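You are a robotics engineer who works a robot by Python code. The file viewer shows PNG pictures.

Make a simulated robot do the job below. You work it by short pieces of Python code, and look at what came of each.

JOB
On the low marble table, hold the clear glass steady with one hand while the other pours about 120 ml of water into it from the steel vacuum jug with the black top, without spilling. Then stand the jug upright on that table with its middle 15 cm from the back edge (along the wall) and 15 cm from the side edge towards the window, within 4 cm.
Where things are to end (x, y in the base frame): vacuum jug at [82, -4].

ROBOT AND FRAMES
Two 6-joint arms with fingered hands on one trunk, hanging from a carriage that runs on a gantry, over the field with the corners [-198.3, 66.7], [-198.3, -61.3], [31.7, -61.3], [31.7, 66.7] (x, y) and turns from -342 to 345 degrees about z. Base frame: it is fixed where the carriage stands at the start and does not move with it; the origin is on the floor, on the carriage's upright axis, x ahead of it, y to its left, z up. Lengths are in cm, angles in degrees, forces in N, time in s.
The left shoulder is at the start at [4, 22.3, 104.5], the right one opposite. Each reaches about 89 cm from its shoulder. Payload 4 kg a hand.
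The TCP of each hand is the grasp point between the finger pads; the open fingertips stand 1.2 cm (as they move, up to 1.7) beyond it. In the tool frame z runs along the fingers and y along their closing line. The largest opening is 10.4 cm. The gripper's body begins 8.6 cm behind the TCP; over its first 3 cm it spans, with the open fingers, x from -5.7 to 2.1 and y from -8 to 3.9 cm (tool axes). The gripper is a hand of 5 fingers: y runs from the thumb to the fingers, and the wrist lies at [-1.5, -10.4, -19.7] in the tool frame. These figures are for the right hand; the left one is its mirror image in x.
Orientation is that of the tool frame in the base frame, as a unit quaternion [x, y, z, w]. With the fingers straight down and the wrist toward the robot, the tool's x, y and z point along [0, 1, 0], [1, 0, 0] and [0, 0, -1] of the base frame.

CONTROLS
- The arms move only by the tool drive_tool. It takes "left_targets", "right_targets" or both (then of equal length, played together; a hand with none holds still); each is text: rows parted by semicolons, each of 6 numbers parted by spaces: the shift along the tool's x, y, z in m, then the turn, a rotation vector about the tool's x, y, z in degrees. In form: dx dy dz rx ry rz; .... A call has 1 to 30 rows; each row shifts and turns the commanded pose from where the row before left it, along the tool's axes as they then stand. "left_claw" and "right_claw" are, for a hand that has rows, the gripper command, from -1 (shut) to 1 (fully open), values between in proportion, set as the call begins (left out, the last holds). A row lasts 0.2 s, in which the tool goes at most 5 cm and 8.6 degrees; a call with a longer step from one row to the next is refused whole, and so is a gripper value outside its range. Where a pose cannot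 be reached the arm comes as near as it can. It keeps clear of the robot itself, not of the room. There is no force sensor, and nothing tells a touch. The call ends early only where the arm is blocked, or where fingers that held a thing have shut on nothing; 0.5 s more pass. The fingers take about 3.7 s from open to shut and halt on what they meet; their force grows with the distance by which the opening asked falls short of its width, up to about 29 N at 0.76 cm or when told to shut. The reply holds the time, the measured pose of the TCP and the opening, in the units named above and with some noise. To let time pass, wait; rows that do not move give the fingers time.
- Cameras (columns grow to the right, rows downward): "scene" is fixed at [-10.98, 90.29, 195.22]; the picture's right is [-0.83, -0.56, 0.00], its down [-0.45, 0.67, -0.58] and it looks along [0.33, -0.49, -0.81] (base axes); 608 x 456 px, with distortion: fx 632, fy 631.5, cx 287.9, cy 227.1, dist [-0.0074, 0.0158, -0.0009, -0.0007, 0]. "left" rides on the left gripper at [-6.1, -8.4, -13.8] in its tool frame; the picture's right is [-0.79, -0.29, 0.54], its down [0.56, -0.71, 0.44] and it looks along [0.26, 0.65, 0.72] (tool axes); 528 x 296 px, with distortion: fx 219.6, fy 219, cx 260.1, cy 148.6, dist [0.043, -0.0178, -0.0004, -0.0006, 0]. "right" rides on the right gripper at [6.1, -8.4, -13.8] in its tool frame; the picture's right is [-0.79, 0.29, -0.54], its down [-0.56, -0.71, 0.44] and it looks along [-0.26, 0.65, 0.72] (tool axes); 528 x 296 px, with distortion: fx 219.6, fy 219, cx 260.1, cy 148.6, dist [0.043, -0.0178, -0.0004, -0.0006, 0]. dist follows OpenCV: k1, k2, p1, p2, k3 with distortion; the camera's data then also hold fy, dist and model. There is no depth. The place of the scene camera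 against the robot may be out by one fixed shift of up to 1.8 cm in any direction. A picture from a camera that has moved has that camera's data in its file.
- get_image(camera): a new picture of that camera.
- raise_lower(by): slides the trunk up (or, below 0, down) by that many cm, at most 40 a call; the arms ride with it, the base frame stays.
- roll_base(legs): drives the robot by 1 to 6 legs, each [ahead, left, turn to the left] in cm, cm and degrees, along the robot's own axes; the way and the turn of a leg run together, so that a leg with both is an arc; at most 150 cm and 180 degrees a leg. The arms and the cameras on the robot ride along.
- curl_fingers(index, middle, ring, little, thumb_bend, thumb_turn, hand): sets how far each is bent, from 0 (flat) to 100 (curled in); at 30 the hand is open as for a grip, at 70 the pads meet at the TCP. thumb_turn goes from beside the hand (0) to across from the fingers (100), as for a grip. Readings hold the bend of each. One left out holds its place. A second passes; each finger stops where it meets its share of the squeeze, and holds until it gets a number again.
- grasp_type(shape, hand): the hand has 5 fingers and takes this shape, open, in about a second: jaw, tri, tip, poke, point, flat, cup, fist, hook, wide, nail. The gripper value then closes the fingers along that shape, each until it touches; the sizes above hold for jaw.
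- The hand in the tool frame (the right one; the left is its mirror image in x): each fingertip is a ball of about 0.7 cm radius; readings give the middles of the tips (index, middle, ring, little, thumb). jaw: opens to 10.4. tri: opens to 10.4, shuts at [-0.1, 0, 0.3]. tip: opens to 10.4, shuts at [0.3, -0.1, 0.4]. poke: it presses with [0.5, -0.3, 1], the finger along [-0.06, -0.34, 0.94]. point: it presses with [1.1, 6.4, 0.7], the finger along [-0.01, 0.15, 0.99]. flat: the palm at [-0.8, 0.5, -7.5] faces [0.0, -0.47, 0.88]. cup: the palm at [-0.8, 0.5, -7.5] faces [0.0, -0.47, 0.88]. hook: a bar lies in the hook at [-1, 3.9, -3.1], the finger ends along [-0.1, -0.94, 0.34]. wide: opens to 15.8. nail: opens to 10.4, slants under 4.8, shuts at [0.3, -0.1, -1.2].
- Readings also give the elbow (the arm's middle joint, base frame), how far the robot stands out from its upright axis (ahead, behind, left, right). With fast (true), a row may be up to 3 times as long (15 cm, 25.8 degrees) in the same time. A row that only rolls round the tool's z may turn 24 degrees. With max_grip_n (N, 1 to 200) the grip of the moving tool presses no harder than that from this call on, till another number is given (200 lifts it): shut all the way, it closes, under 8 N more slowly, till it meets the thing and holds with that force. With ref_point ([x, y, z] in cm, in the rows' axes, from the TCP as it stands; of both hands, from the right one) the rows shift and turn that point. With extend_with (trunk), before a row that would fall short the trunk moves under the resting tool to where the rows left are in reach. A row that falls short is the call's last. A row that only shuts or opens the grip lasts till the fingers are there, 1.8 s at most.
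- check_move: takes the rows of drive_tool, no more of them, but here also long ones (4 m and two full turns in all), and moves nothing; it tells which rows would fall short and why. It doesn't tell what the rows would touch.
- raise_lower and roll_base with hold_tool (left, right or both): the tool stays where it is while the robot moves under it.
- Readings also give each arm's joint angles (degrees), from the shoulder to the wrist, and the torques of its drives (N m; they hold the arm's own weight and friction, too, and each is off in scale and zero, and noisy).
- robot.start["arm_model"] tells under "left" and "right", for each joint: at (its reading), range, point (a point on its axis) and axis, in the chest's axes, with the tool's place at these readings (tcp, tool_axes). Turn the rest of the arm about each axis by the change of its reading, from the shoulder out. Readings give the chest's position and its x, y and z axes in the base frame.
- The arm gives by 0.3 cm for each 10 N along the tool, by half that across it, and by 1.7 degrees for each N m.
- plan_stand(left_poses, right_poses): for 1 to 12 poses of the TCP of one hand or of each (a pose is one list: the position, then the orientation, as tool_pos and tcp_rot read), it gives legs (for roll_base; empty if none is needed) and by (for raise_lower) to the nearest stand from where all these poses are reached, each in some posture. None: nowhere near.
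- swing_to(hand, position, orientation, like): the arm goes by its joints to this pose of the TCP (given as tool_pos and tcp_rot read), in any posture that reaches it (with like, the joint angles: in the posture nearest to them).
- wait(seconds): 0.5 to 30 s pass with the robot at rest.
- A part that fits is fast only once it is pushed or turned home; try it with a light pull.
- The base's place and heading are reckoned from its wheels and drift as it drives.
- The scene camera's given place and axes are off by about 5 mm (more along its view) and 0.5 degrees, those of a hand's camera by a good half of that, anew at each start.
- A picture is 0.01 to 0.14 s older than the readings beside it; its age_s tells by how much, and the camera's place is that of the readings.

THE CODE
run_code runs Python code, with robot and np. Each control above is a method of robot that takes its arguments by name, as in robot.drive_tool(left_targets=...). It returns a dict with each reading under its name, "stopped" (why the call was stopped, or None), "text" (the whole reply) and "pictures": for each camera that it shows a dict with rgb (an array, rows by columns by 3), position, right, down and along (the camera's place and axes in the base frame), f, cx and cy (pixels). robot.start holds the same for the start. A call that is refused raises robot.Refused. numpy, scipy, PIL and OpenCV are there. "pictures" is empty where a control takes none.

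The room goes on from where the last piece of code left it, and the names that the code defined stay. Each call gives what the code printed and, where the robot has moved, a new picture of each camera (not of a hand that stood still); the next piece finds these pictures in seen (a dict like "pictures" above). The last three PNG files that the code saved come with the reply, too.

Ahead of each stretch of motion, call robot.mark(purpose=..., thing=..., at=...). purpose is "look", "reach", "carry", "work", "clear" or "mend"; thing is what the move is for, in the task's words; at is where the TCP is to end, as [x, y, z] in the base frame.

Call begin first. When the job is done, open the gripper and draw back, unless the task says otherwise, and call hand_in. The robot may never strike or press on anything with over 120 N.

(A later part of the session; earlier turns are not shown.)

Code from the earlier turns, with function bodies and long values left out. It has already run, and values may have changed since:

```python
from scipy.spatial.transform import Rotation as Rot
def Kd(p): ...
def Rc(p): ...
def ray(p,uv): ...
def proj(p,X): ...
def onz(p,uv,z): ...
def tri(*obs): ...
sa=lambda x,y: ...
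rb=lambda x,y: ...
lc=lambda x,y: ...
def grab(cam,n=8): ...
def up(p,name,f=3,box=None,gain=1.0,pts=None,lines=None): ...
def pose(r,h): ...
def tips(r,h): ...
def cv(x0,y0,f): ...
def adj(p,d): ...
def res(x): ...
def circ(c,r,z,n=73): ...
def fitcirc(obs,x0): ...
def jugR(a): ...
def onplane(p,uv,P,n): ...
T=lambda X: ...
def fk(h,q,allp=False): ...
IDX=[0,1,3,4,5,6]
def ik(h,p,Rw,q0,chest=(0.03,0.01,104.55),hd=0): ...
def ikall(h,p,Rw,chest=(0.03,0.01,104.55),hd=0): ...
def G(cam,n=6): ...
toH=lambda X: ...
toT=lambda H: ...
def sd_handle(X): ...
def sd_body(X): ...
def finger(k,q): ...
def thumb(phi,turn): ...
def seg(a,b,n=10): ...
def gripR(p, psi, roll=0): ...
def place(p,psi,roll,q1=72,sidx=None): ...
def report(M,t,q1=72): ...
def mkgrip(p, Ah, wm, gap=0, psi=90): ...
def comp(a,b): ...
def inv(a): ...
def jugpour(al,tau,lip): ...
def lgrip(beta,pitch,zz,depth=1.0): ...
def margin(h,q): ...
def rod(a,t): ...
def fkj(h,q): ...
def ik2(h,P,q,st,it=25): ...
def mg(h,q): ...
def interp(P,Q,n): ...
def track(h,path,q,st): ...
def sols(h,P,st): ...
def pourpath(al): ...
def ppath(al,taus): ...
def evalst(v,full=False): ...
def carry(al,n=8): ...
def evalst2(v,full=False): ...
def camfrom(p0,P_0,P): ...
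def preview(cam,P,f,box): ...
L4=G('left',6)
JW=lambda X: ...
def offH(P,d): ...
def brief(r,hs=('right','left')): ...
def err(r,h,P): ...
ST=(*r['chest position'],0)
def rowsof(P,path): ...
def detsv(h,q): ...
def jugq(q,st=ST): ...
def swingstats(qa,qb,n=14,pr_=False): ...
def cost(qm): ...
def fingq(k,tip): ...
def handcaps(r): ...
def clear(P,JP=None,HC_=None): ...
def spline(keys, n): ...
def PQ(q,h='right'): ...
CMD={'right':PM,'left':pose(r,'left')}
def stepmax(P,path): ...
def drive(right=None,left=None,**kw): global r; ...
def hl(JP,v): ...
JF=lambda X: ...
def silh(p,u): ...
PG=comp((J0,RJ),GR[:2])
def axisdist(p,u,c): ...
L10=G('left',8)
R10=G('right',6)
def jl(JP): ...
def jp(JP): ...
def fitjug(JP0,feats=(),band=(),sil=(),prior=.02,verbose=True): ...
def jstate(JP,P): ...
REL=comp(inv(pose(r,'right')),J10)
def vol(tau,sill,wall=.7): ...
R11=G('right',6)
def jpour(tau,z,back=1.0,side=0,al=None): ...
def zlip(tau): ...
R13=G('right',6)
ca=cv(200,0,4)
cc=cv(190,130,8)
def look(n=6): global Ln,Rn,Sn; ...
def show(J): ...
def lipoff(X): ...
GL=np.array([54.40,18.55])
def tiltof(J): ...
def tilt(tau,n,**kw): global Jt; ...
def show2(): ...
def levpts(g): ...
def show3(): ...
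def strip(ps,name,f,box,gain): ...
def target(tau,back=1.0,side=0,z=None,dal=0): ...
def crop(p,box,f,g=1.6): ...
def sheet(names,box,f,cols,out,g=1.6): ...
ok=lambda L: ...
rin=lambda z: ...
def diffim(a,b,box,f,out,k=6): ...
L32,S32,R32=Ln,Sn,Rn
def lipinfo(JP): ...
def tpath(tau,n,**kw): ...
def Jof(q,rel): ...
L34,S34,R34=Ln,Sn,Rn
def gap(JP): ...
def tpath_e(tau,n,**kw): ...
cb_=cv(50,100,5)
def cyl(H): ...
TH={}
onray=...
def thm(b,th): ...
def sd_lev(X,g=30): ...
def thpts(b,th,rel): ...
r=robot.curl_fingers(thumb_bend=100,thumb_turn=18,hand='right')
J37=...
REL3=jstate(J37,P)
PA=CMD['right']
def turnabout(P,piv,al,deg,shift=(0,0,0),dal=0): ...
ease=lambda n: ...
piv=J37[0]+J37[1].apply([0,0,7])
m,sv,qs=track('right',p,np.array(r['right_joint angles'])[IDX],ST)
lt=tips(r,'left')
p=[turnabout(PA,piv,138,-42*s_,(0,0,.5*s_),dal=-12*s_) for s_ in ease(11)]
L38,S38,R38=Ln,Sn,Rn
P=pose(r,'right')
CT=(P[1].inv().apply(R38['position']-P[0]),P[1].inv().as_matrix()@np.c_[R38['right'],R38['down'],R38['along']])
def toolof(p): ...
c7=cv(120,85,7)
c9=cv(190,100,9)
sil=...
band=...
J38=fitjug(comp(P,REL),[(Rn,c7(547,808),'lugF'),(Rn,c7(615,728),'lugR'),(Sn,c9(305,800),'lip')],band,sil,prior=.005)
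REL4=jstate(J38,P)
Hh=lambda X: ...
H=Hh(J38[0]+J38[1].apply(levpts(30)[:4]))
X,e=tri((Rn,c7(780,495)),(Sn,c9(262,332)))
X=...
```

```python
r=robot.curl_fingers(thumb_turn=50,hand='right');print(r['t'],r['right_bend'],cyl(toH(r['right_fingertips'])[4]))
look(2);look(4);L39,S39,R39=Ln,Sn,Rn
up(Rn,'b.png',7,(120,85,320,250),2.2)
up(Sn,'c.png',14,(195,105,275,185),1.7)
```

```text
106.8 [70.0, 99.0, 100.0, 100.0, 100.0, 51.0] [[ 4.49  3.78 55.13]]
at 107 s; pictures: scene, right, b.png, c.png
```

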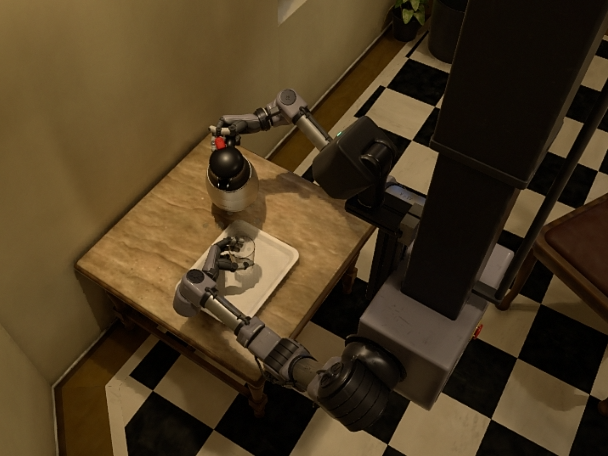

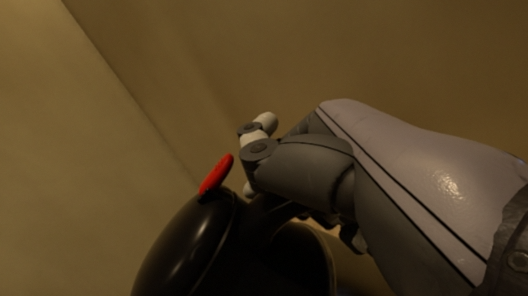

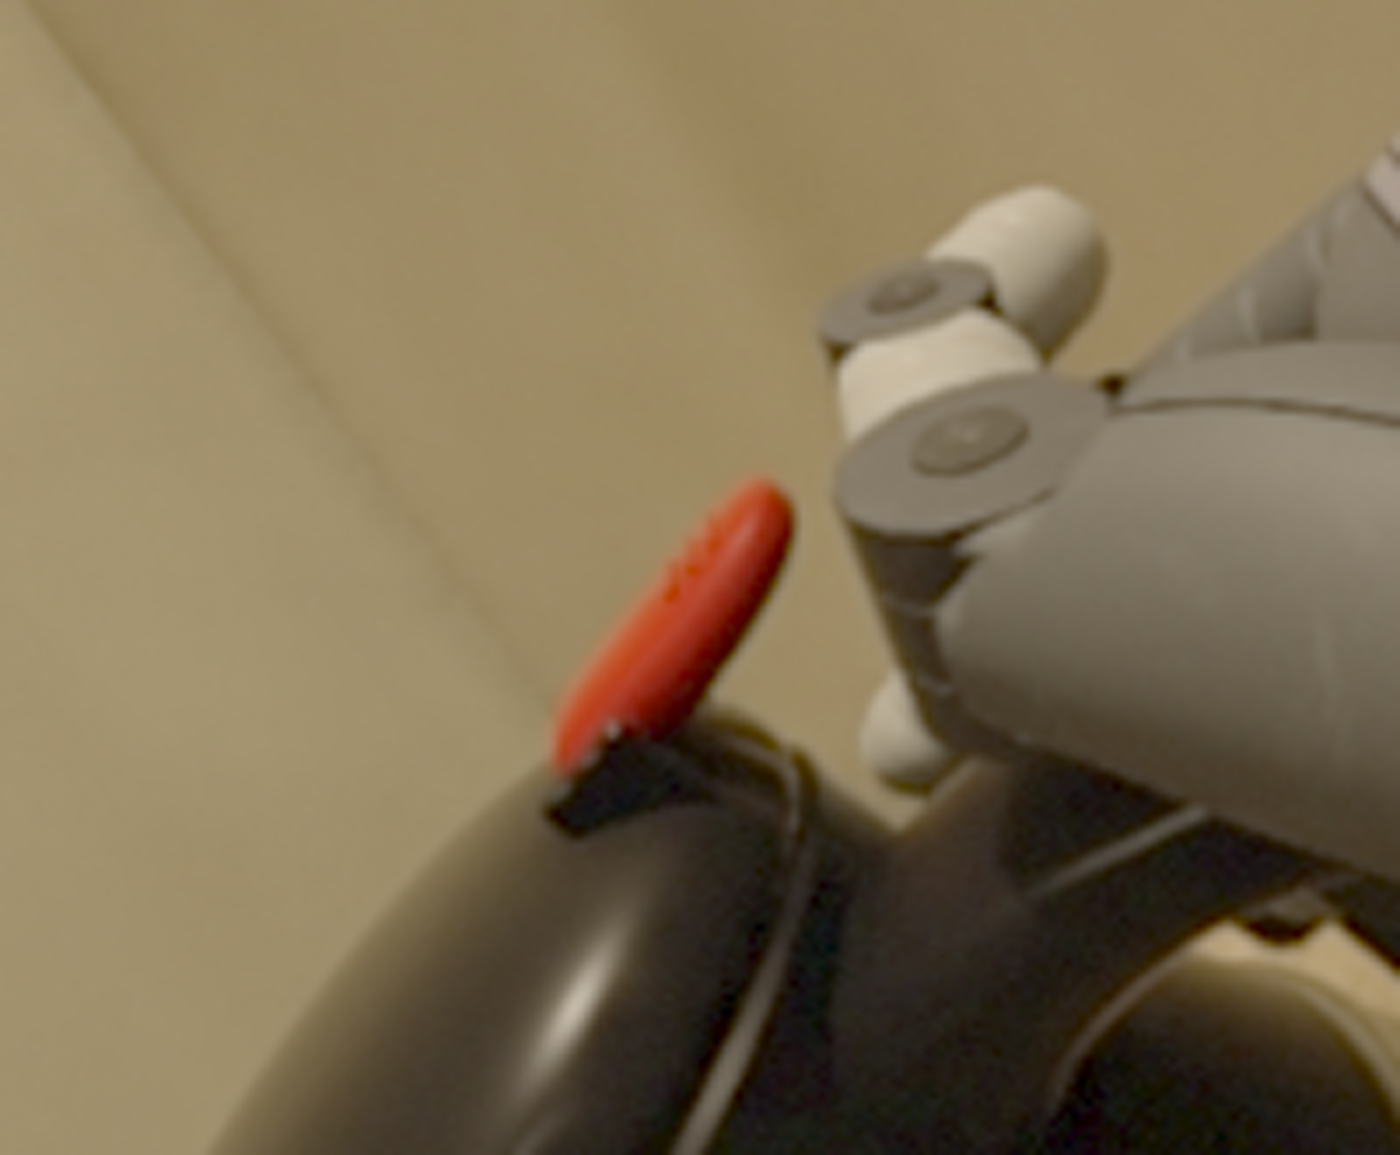

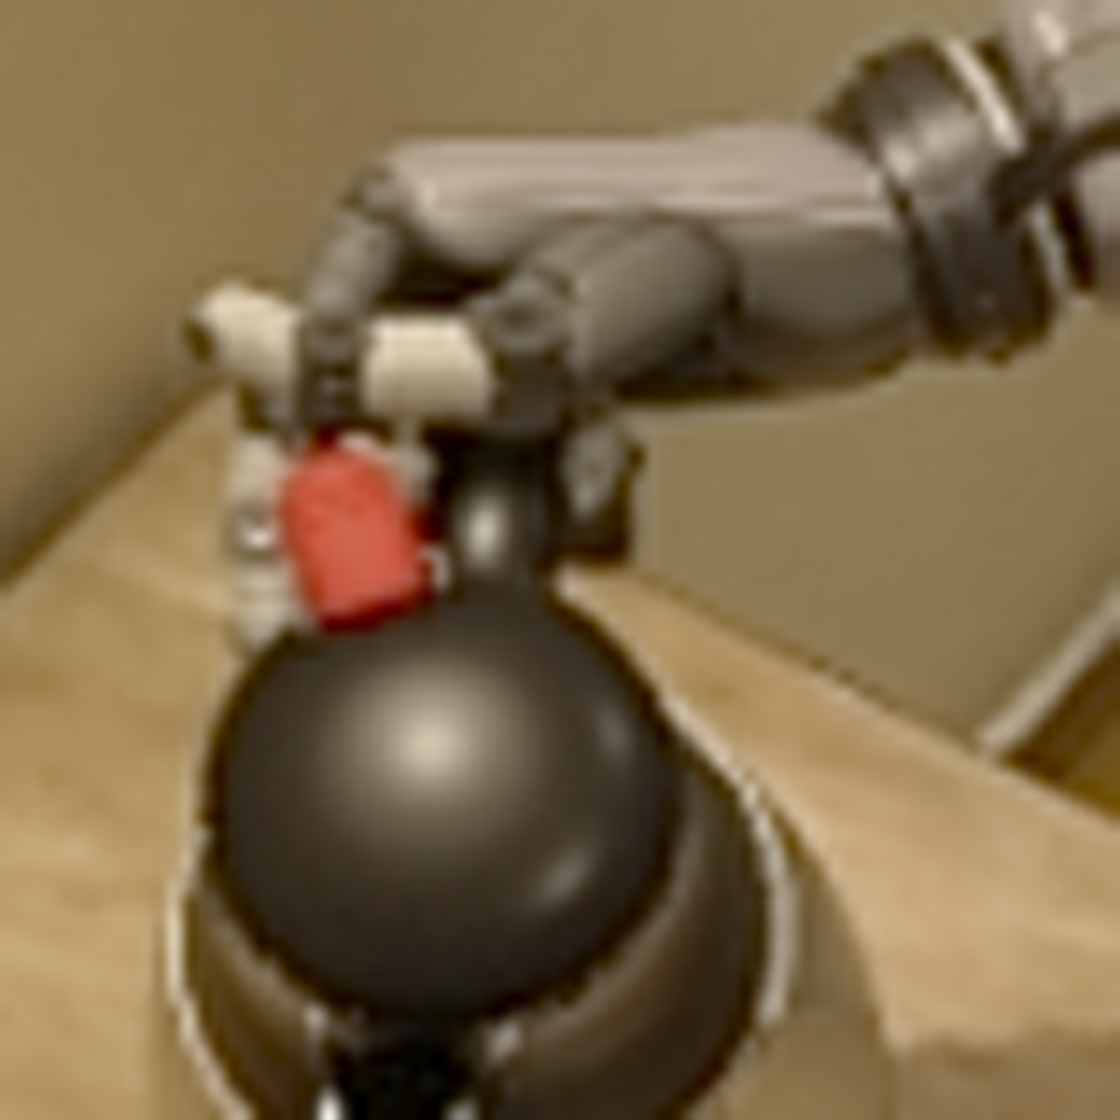

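```python
c14=cv(195,105,14);JF8=lambda X:J38[1].inv().apply(X-J38[0])
for nm,a,b in[('MCP',(968,440),(518,318)),('IP',(904,296),(330,335)),('tip',(1040,250),(228,322))]:
    X,e=tri((Rn,c7(*a)),(Sn,c14(*b)));X=onray(Rn,c7(*a),X);H=Hh(X);print(nm,H.round(2),cyl(H).round(1),'jug',JF8(X).round(2),e);TH[nm]=H
print('tip reading',toH(r['right_fingertips'])[4],JF8(tips(r,'right')[4]))
A_=np.array([[4.58,-1.2,.24],[5.16,2.25,.61],[3.96*np.sin(np.radians(72.8)),4.39,3.96*np.cos(np.radians(72.8))-.5]])
X,e=tri((R38,c7(945,87)),(S38,c9(262,200)));print('IP38',Hh(onray(R38,c7(945,87),X)),e);A_[1]=Hh(onray(R38,c7(945,87),X))
B_=np.array([TH['MCP'],TH['IP'],toH(r['right_fingertips'])[4]])
print((B_-A_).round(2),np.linalg.norm(B_-A_,axis=1))
n_=np.cross(TH['IP']-TH['MCP'],TH['MCP']-np.array([.9,-4,-1.2]));n_/=np.linalg.norm(n_);n_*=np.sign(n_[0]);print('normal',n_)
W=lambda H:JF8(P[0]+P[1].apply(toT(H)))
print('MCP mid',W(TH['MCP']-1.2*n_),'low',W(TH['MCP']-2.35*n_),'IP mid',W(TH['IP']-1.05*n_))
up(Rn,'b.png',9,(180,100,320,220),2.4,pts=[P[0]+P[1].apply(toT(H)) for H in(TH['MCP'],TH['MCP']-1.2*n_,TH['MCP']-2.35*n_,TH['IP'],TH['IP']-1.05*n_)])
```

```text
MCP [ 4.05 -0.85  1.63] [[-0.9  4.6 62.2]] jug [-9.11  0.21 24.62] [0.06, 0.06]
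IP [4.42 2.63 2.12] [[ 2.6  5.1 59.3]] jug [-8.21 -3.18 25.05] [0.05, 0.05]
tip [3.28 4.64 1.49] [[ 4.6  3.8 58.7]] jug [-8.68 -5.28 24.01] [0.04, 0.04]
tip reading [3.1  4.49 1.66] [-8.56 -5.17 23.84]
IP38 [5.24 2.46 0.43] [0.12, 0.12]
[[-0.53  0.35  1.39]
 [-0.82  0.17  1.69]
 [-0.68  0.1   0.99]] [1.53 1.89 1.21]
normal [ 0.65  0.04 -0.76]
MCP mid [-8.25  0.33 23.79] low [-7.42  0.45 23.  ] IP mid [-7.46 -3.07 24.33]
at 107 s; pictures: b.png
```

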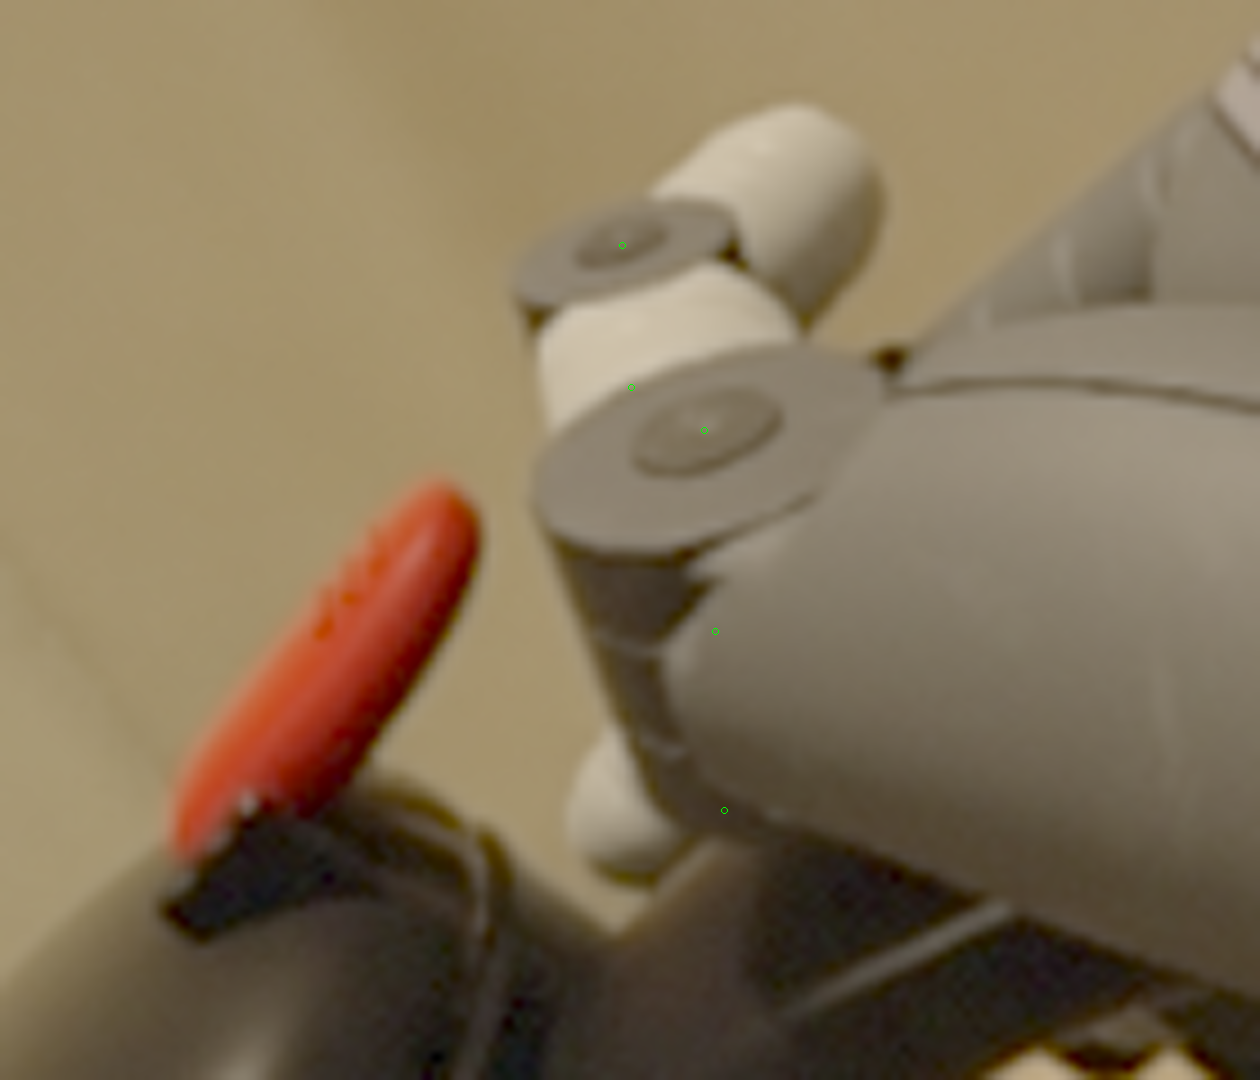

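```python
r=robot.curl_fingers(thumb_turn=65,hand='right');print(r['t'],r['right_bend'],toH(r['right_fingertips'])[4],JF8(tips(r,'right')[4]))
look(2);look(4);L40,S40,R40=Ln,Sn,Rn
up(Rn,'b.png',7,(120,85,320,250),2.2)
up(Sn,'c.png',14,(195,105,275,185),1.7)
```

```text
108.8 [70.0, 99.0, 100.0, 100.0, 100.0, 67.0] [2.47 4.58 1.98] [-8.36 -5.43 23.5 ]
at 109 s; pictures: scene, right, b.png, c.png
```

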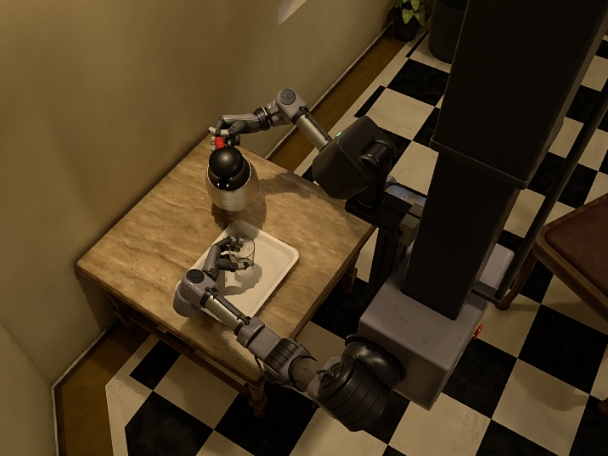

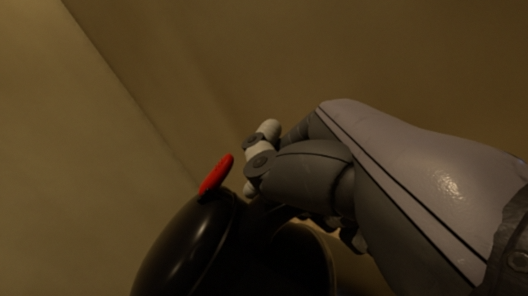

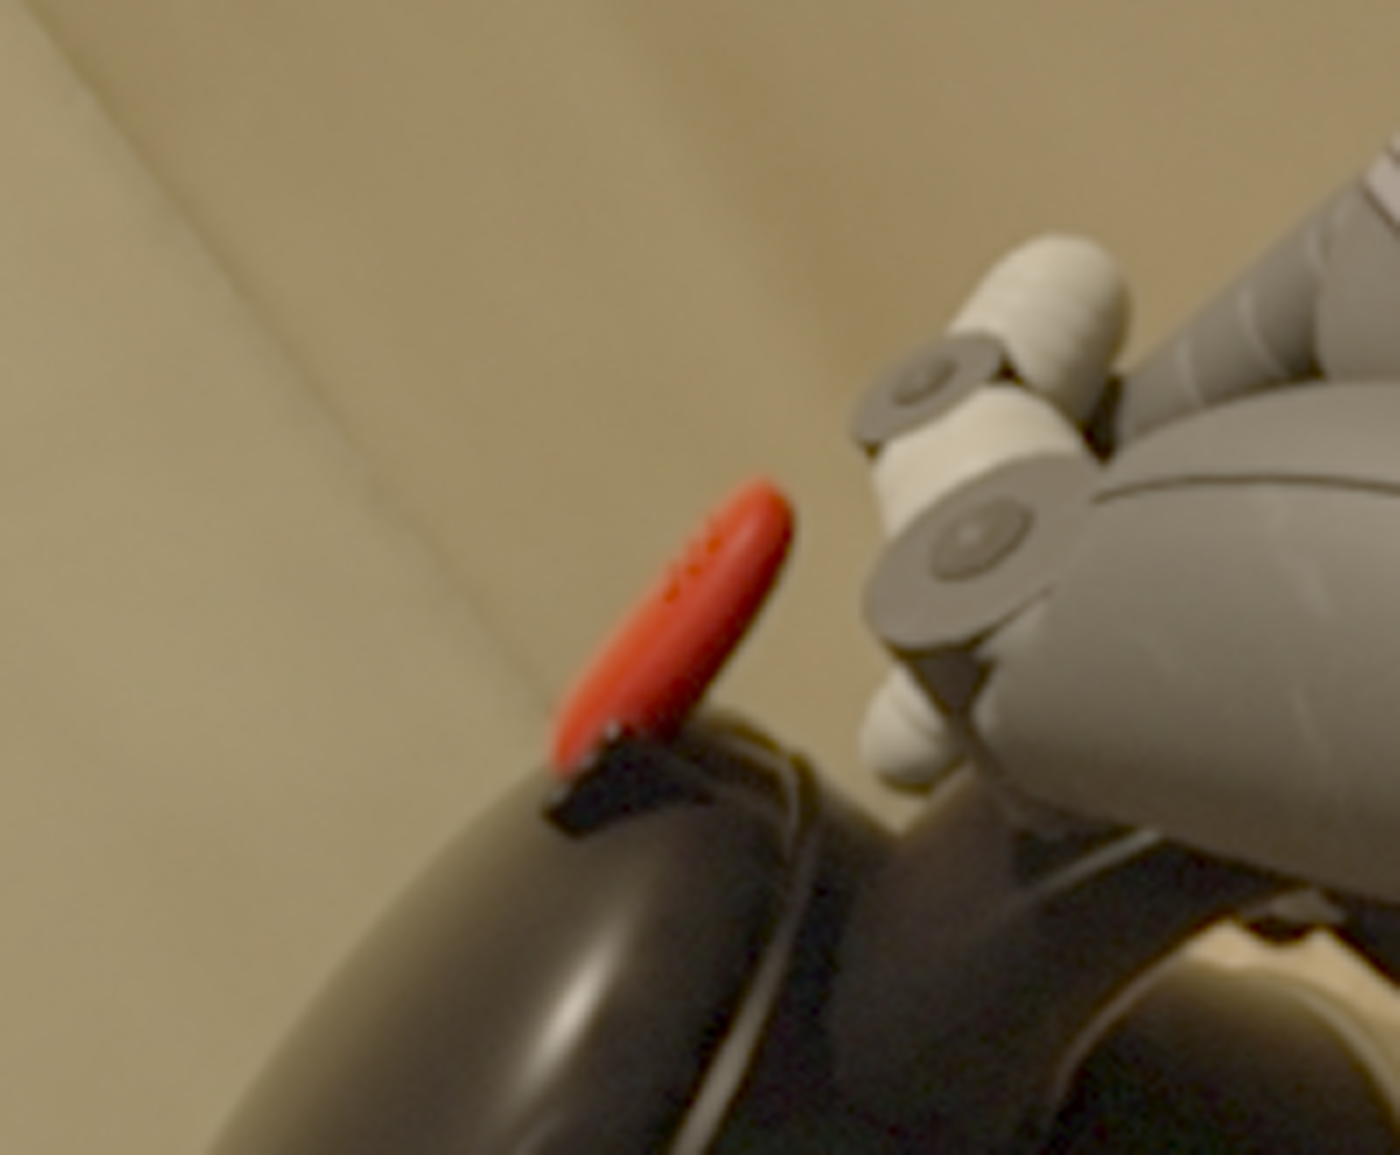

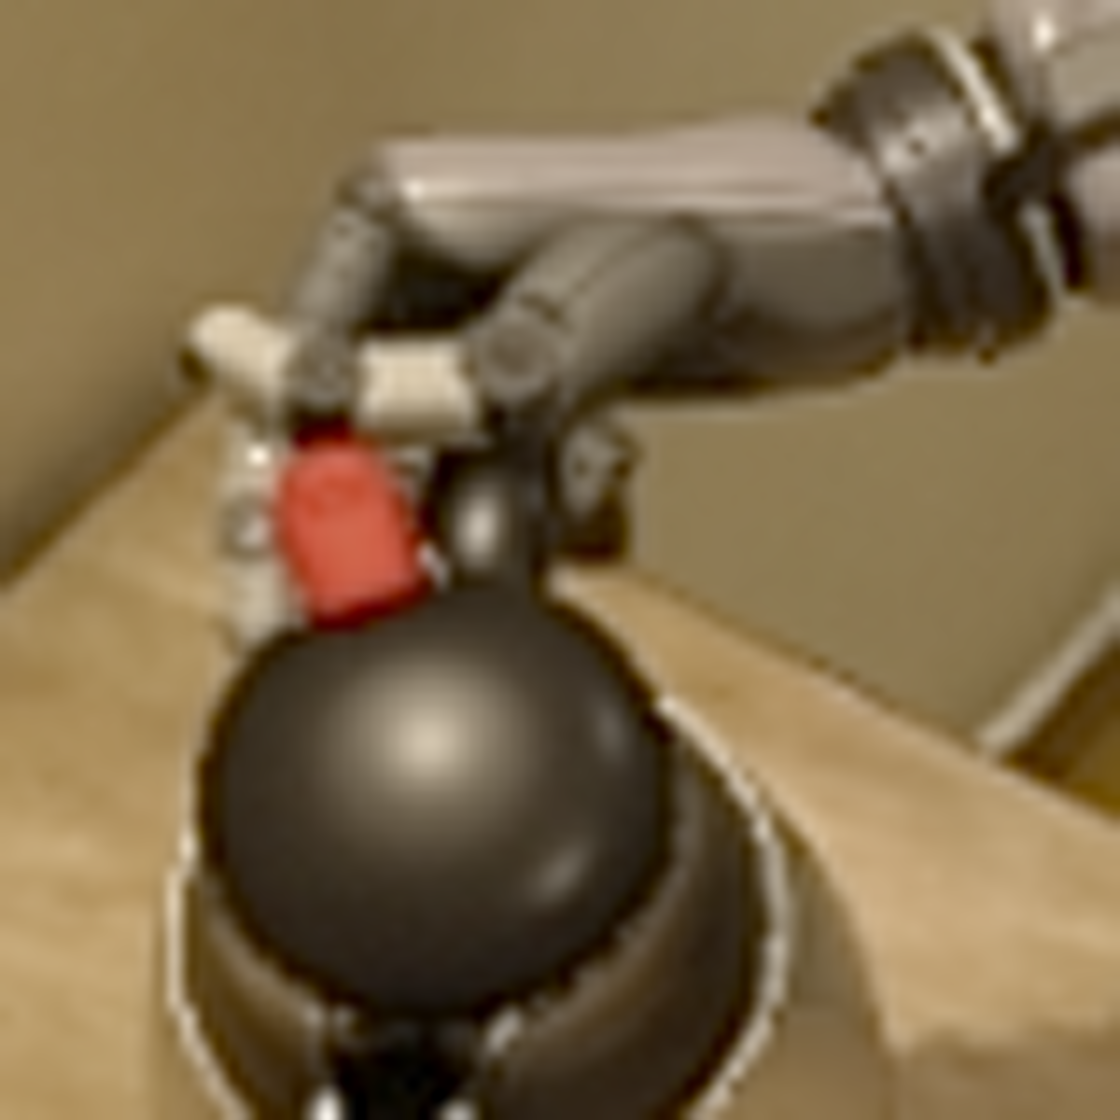

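```python
r=robot.curl_fingers(thumb_bend=87,thumb_turn=61,hand='right');print(r['t'],r['right_bend'],toH(r['right_fingertips'])[4],JF8(tips(r,'right')[4]))
look(2);look(4);L41,S41,R41=Ln,Sn,Rn
Jx=comp(toolof(Rn),REL4)
up(Rn,'b.png',7,(120,85,320,250),2.2,lines=[Jx[0]+Jx[1].apply(levpts(g)) for g in(0,30)])
up(Sn,'c.png',14,(195,105,275,185),1.7)
```

```text
110.1 [70.0, 99.0, 100.0, 100.0, 89.0, 63.0] [3.64 3.91 4.19] [-6.18 -4.48 24.52]
at 110 s; pictures: scene, right, b.png, c.png
```

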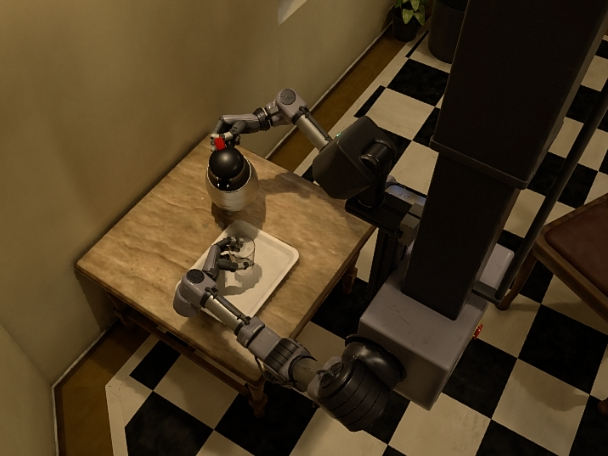

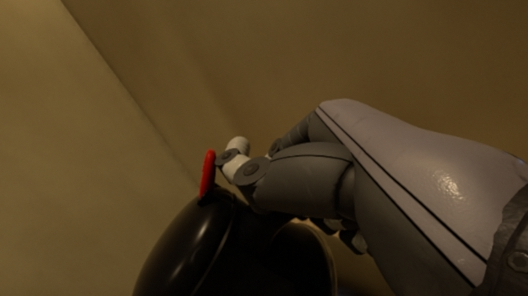

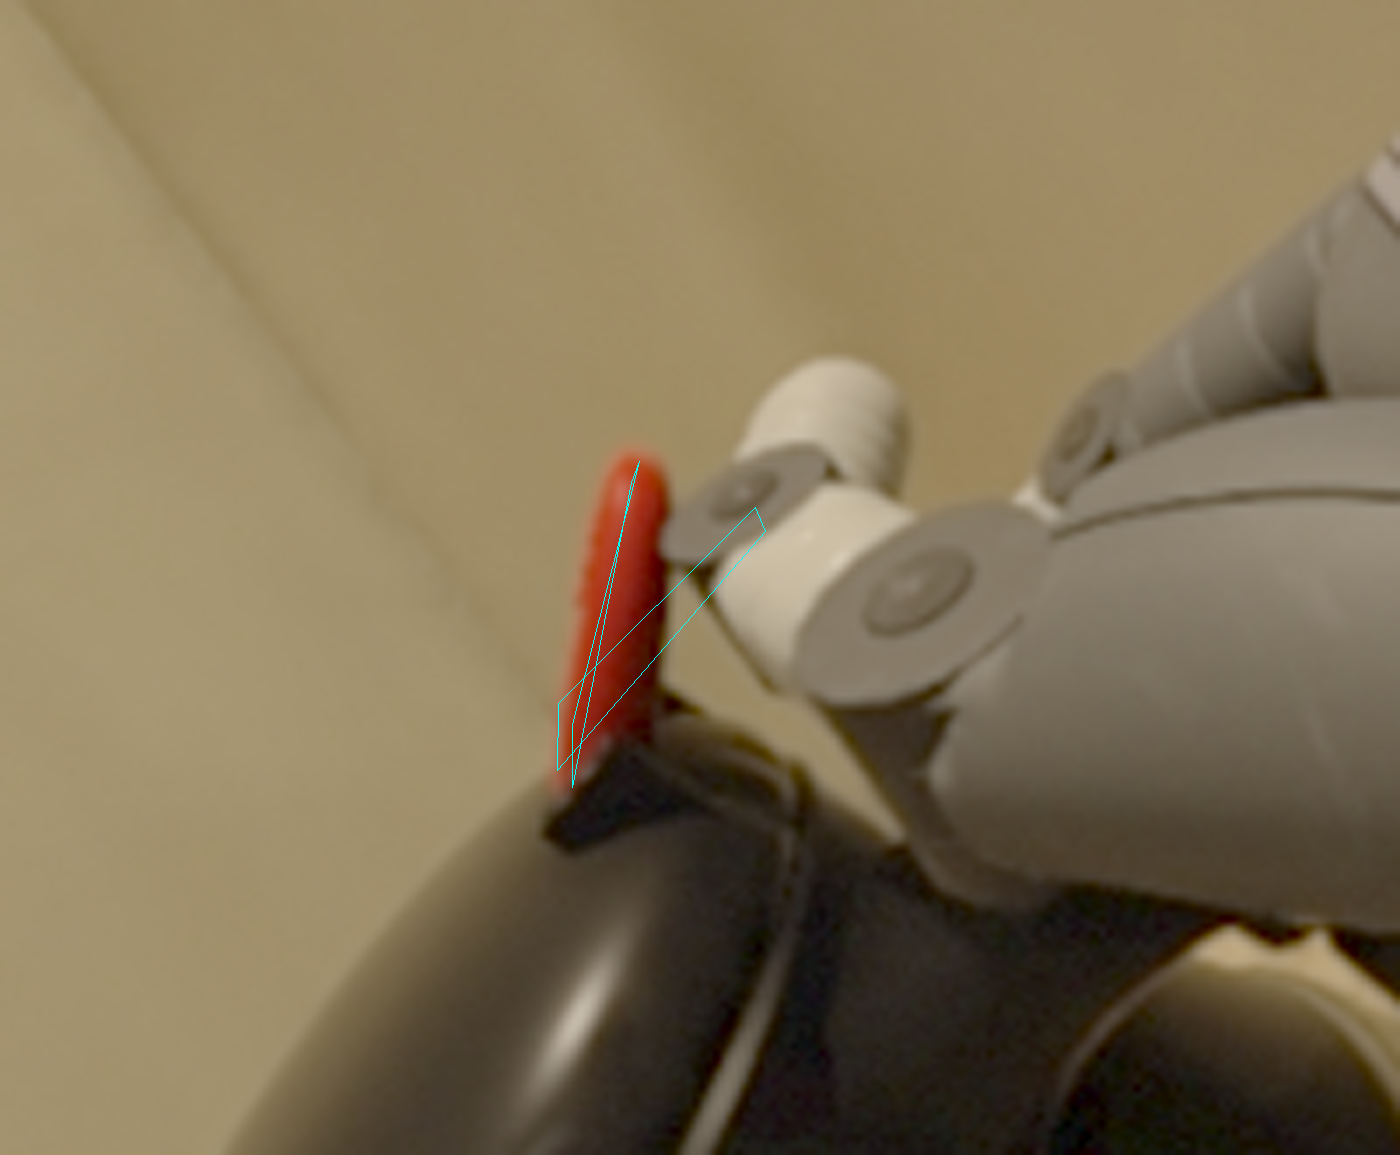

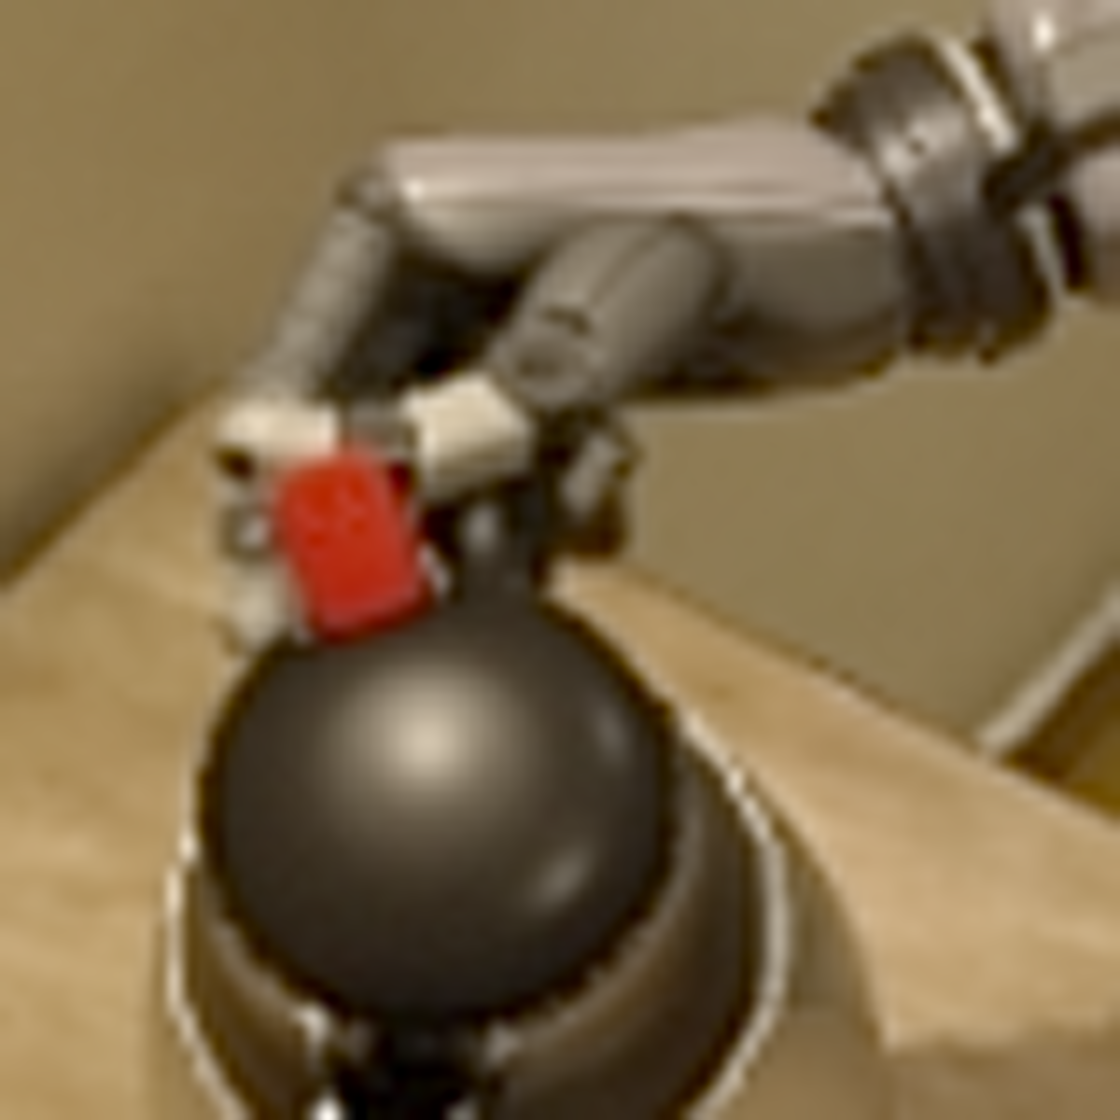

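```python
PB=CMD['right'];Pm=pose(r,'right')
RELc=comp(inv(PB),J38);RELc3=comp(inv(PA),J37)
Jg=jpour(57,58.6,back=1.6,side=0,al=128)
PC=comp(Jg,inv(RELc))
print('hand tilt',np.degrees(np.arccos(PC[1].apply([1,0,0])[2])));print(lipinfo(comp(PC,RELc)),gap(comp(PC,RELc)));print(lipinfo(comp(PC,RELc3)),gap(comp(PC,RELc3)))
def jpath(Ja,Jb,n,rel,ref=(0,0,9),e=ease):
    a=Ja[0]+Ja[1].apply(ref);b=Jb[0]+Jb[1].apply(ref);rv=(Ja[1].inv()*Jb[1]).as_rotvec();out=[]
    for s_ in e(n):
        R_=Ja[1]*Rot.from_rotvec(rv*s_);out.append(comp((a+(b-a)*s_-R_.apply(ref),R_),inv(rel)))
    return out
p=jpath(J38,Jg,12,RELc)
for P_ in p[1::2]: print(gap(comp(P_,RELc)),'|',gap(comp(P_,RELc3)),(sd_body(comp(P_,RELc3)[1].inv().apply(lt-comp(P_,RELc3)[0])).min()).round(1))
m,sv,qs=track('right',p,np.array(r['right_joint angles'])[IDX],ST);print(m,sv,qs[-1].round(0),stepmax(PB,p))
```

```text
hand tilt 60.976697637979946
tilt 57.0 heading 128.0 lip(fwd,left,z) [-1.6 -0.  58.6] roll 0.0 rim gap 5.4 lowest z 47.2
tilt 37.4 heading 120.2 lip(fwd,left,z) [ 2.13  0.94 62.91] roll 6.1 rim gap 1.7 lowest z 45.6
rim gap 10.2 lowest z 46.5 | rim gap 4.7 lowest z 50.0 5.1
rim gap 9.5 lowest z 46.4 | rim gap 4.3 lowest z 48.9 4.7
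rim gap 8.3 lowest z 46.4 | rim gap 3.6 lowest z 47.5 4.2
rim gap 6.9 lowest z 46.6 | rim gap 2.7 lowest z 46.4 3.6
rim gap 5.8 lowest z 47.0 | rim gap 2.0 lowest z 45.8 3.1
rim gap 5.4 lowest z 47.2 | rim gap 1.7 lowest z 45.6 2.9
26.96601578242371 5.240728974271975 [ 39.   8.  96.  57. -88.  -3.] (np.float64(1.58), np.float64(4.74))
at 110 s; pictures: none, as the robot has not moved
```

```python
Jg=jpour(57,59.6,back=2.8,side=0,al=128);p=jpath(J38,Jg,12,RELc)
assert robot.check_move(right_targets=rowsof(PB,p))['text'].startswith('every row')
robot.mark(purpose='work',thing='vacuum jug',at=[float(x) for x in p[-1][0]])
r=robot.curl_fingers(thumb_bend=95,thumb_turn=70,hand='right');print(r['right_bend'])
drive(right=p);print(r['t'],r['right_joint angles'],r['right_joint torques'],r['right_bend'])
look(2);look(5);L42,S42,R42=Ln,Sn,Rn
up(Ln,'a.png',4,(200,0,528,296),2.2)
up(Rn,'b.png',5,(50,100,350,296),2.6)
up(Sn,'c.png',8,(190,130,330,290),1.8)
```

```text
[70.0, 98.0, 100.0, 100.0, 96.0, 72.0]
114.4 [41.1, 10.3, 0.0, 93.3, 58.9, -87.3, -1.9] [27.56, 3.65, 0.5, 10.35, 0.82, 2.49, -0.06] [69.0, 99.0, 100.0, 100.0, 94.0, 72.0]
at 115 s; pictures: scene, right, a.png, b.png, c.png
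```

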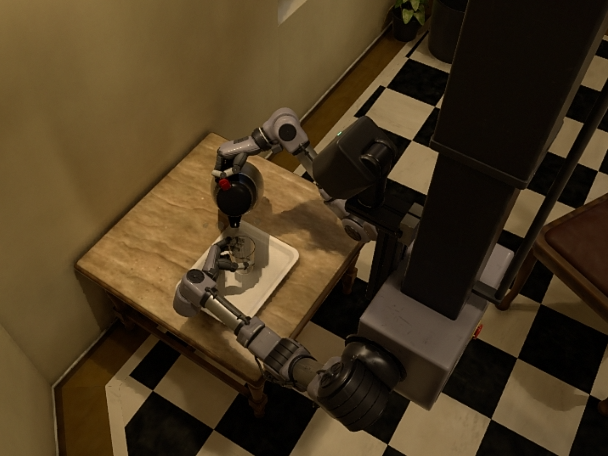

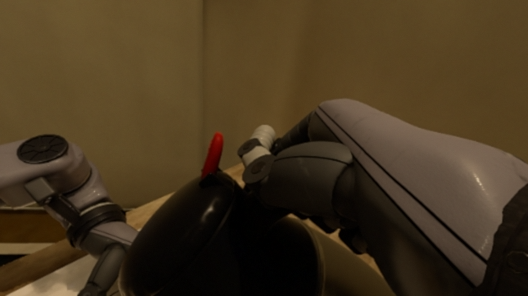

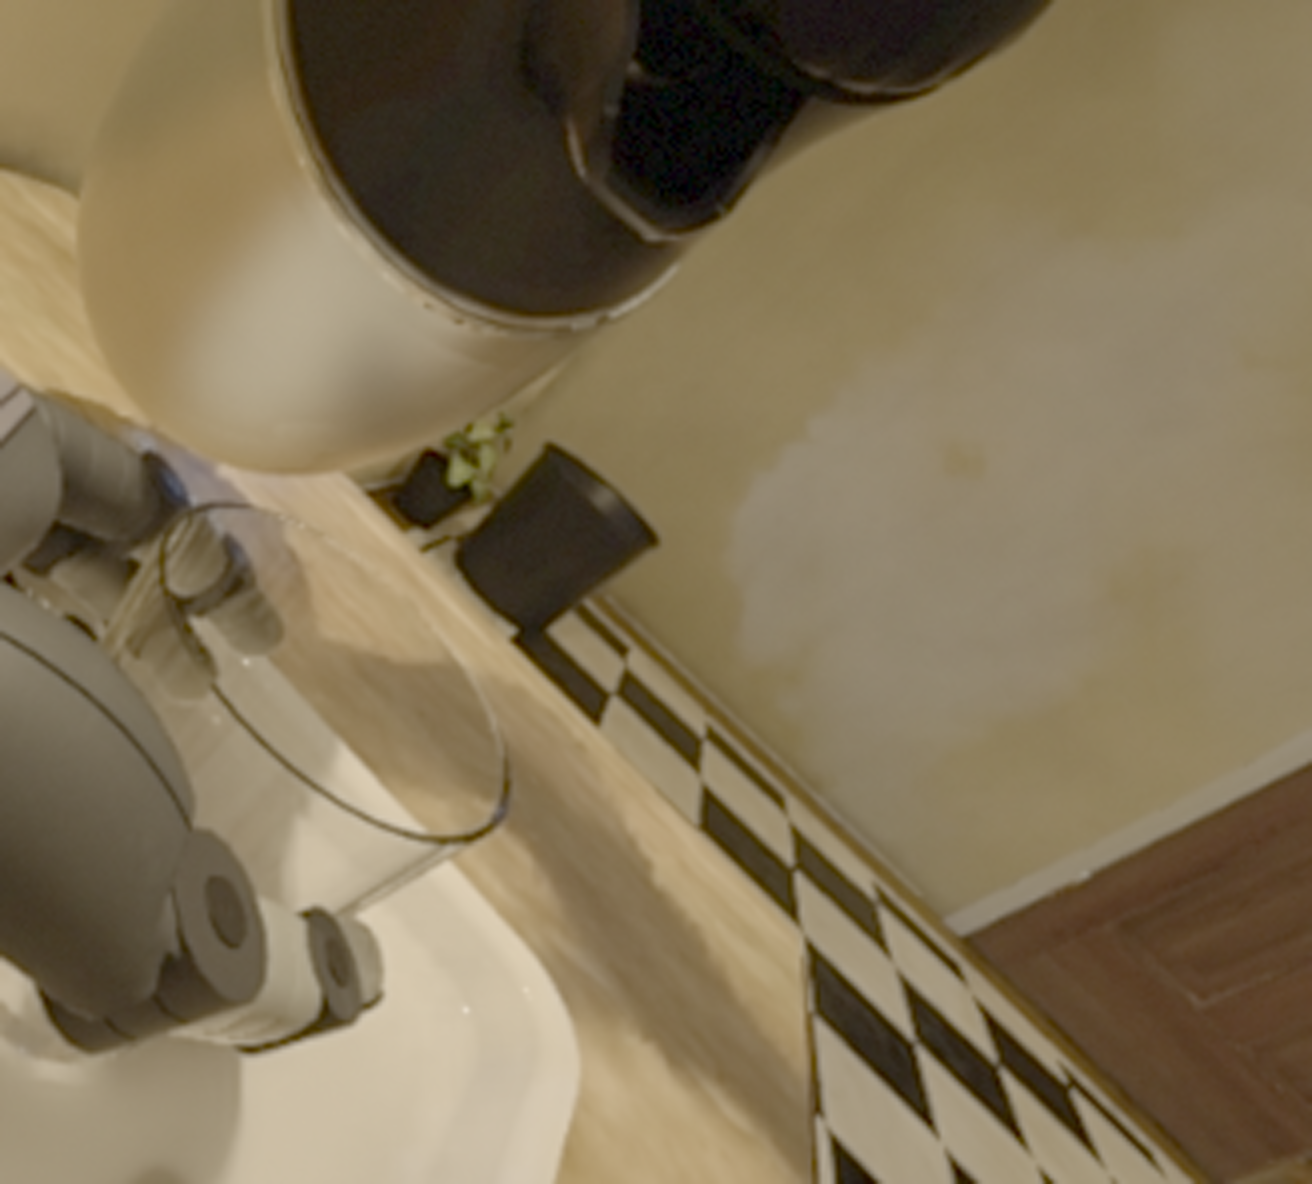

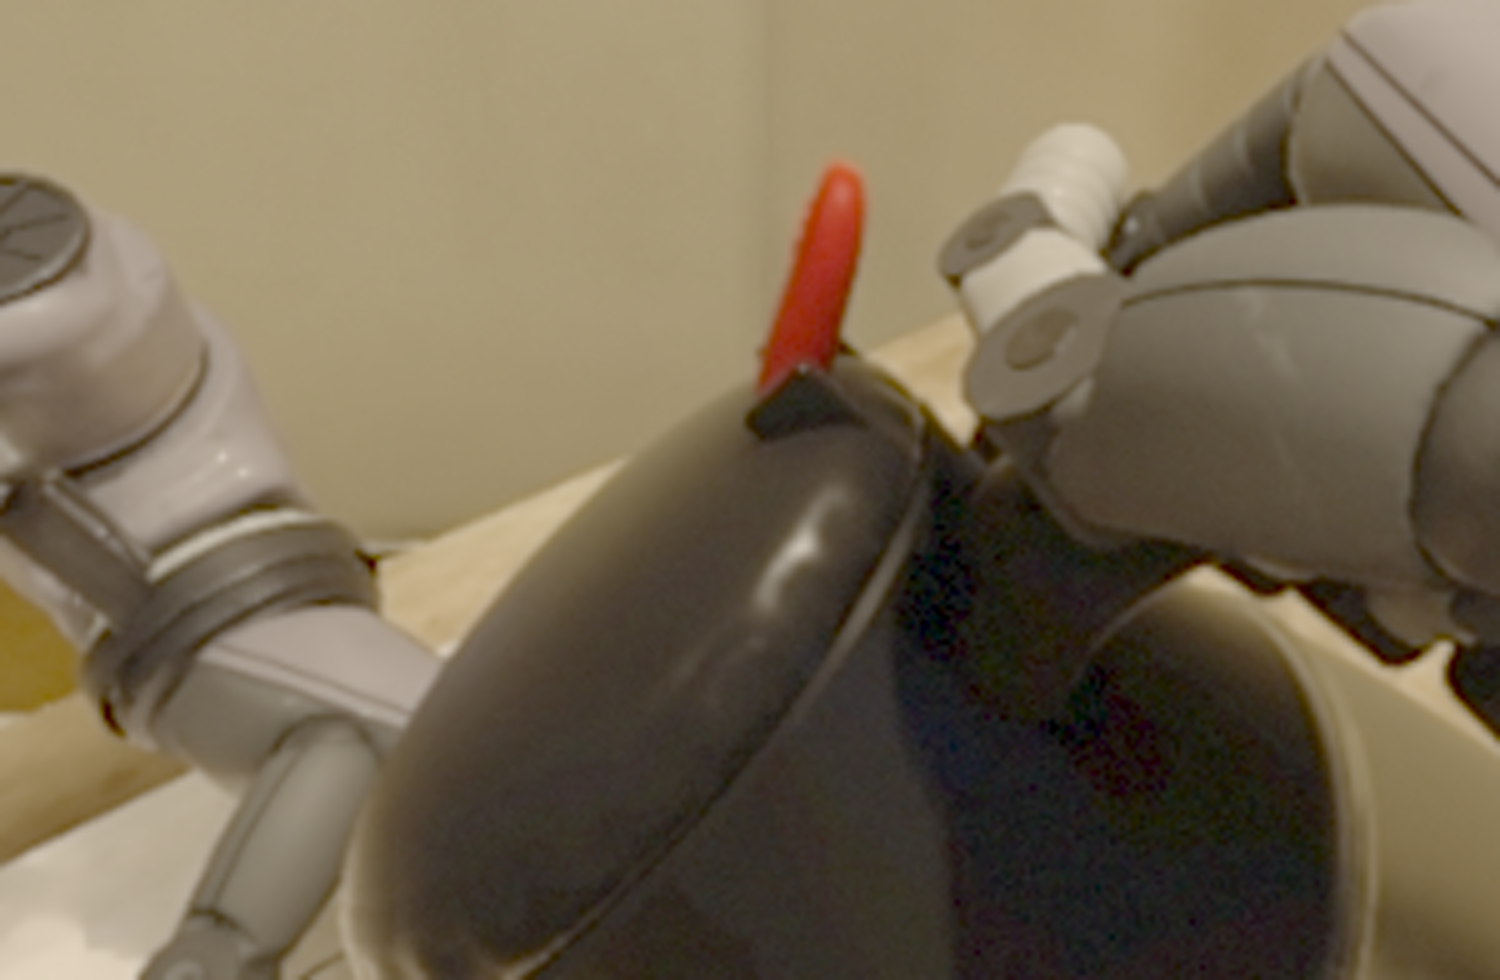

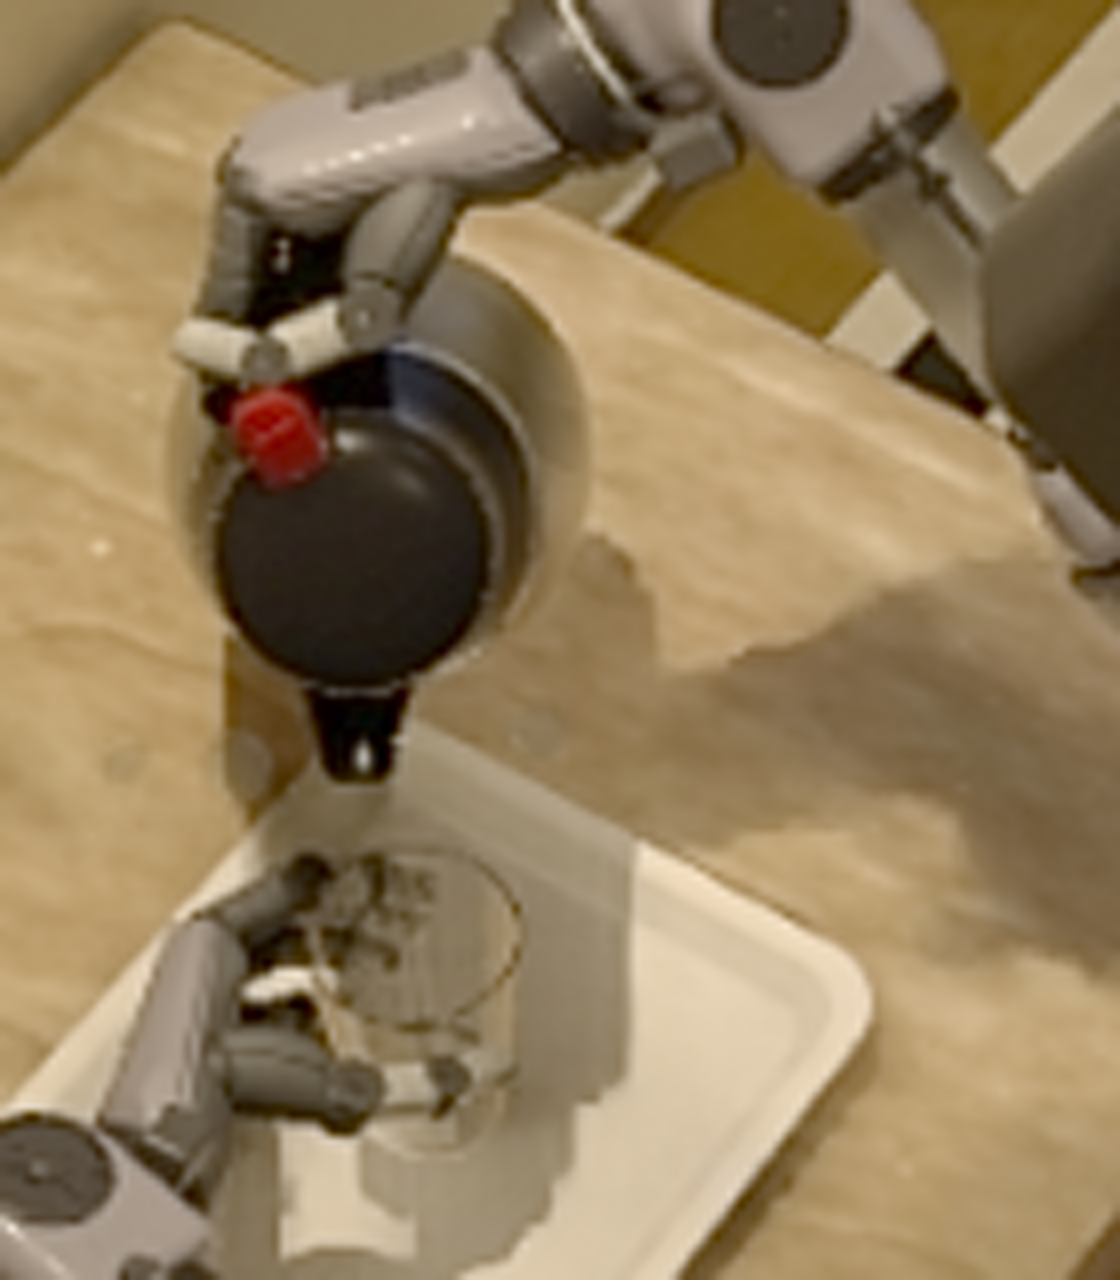

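```python
sil=[(Sn,cc(*u)) for u in[(167,480),(185,570),(500,278),(570,360),(591,460),(555,585),(240,640)]]
sil+=[(Ln,ca(*u)) for u in[(165,10),(100,125),(78,250),(130,400),(290,472),(480,412),(1000,45)]]
sil+=[(Rn,cb_(*u)) for u in[(720,395),(600,485),(450,660),(370,790),(340,900)]]
band=[(Ln,ca(*u)) for u in[(277,10),(300,140),(360,240),(460,310),(560,325),(650,295)]]+[(Sn,cc(*u)) for u in[(410,345),(475,378),(520,435),(534,510)]]+[(Rn,cb_(*u)) for u in[(1290,650),(1338,770),(1348,920)]]
J42=fitjug(Jg,[(Sn,cc(357,778),'lip'),(Ln,ca(668,226),'lip'),(Rn,cb_(748,418),'lugF'),(Rn,cb_(803,365),'lugR')],band,sil,prior=.005)
print(lipinfo(J42),gap(J42));jstate(J42,pose(r,'right'));RELc=comp(inv(CMD['right']),J42)
# inner bottom of the glass from the right camera's pictures at high tilt
up(R34,'a.png',11,(0,215,130,296),2.0,lines=[circ(GL,3.55,53.42),circ(GL,2.6,43.6)])
up(R32,'b.png',11,(0,215,130,296),2.0,lines=[circ(GL,3.55,53.42),circ(GL,2.6,43.6)])
up(L4 if False else L10,'c.png',9,(225,160,365,296),1.3)
```

```text
fit [68.9   0.8  52.26] [126.13  49.79  -0.17] res 0.38 0.12
tilt 49.8 heading 126.4 lip(fwd,left,z) [-0.99 -1.17 60.89] roll -0.1 rim gap 5.6 lowest z 47.1
lowest 4.36 lever FL FR RR RL [[4.6, 1.0, 6.5], [4.7, 3.0, 7.2], [5.5, 3.8, 4.3], [5.5, 2.0, 3.7]] handle [[-1.0, -0.6, 1.0], [-2.6, -0.8, 0.5], [-4.0, -0.9, 0.5], [-5.8, -0.9, 0.6]]
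at 115 s; pictures: a.png, b.png, c.png
```

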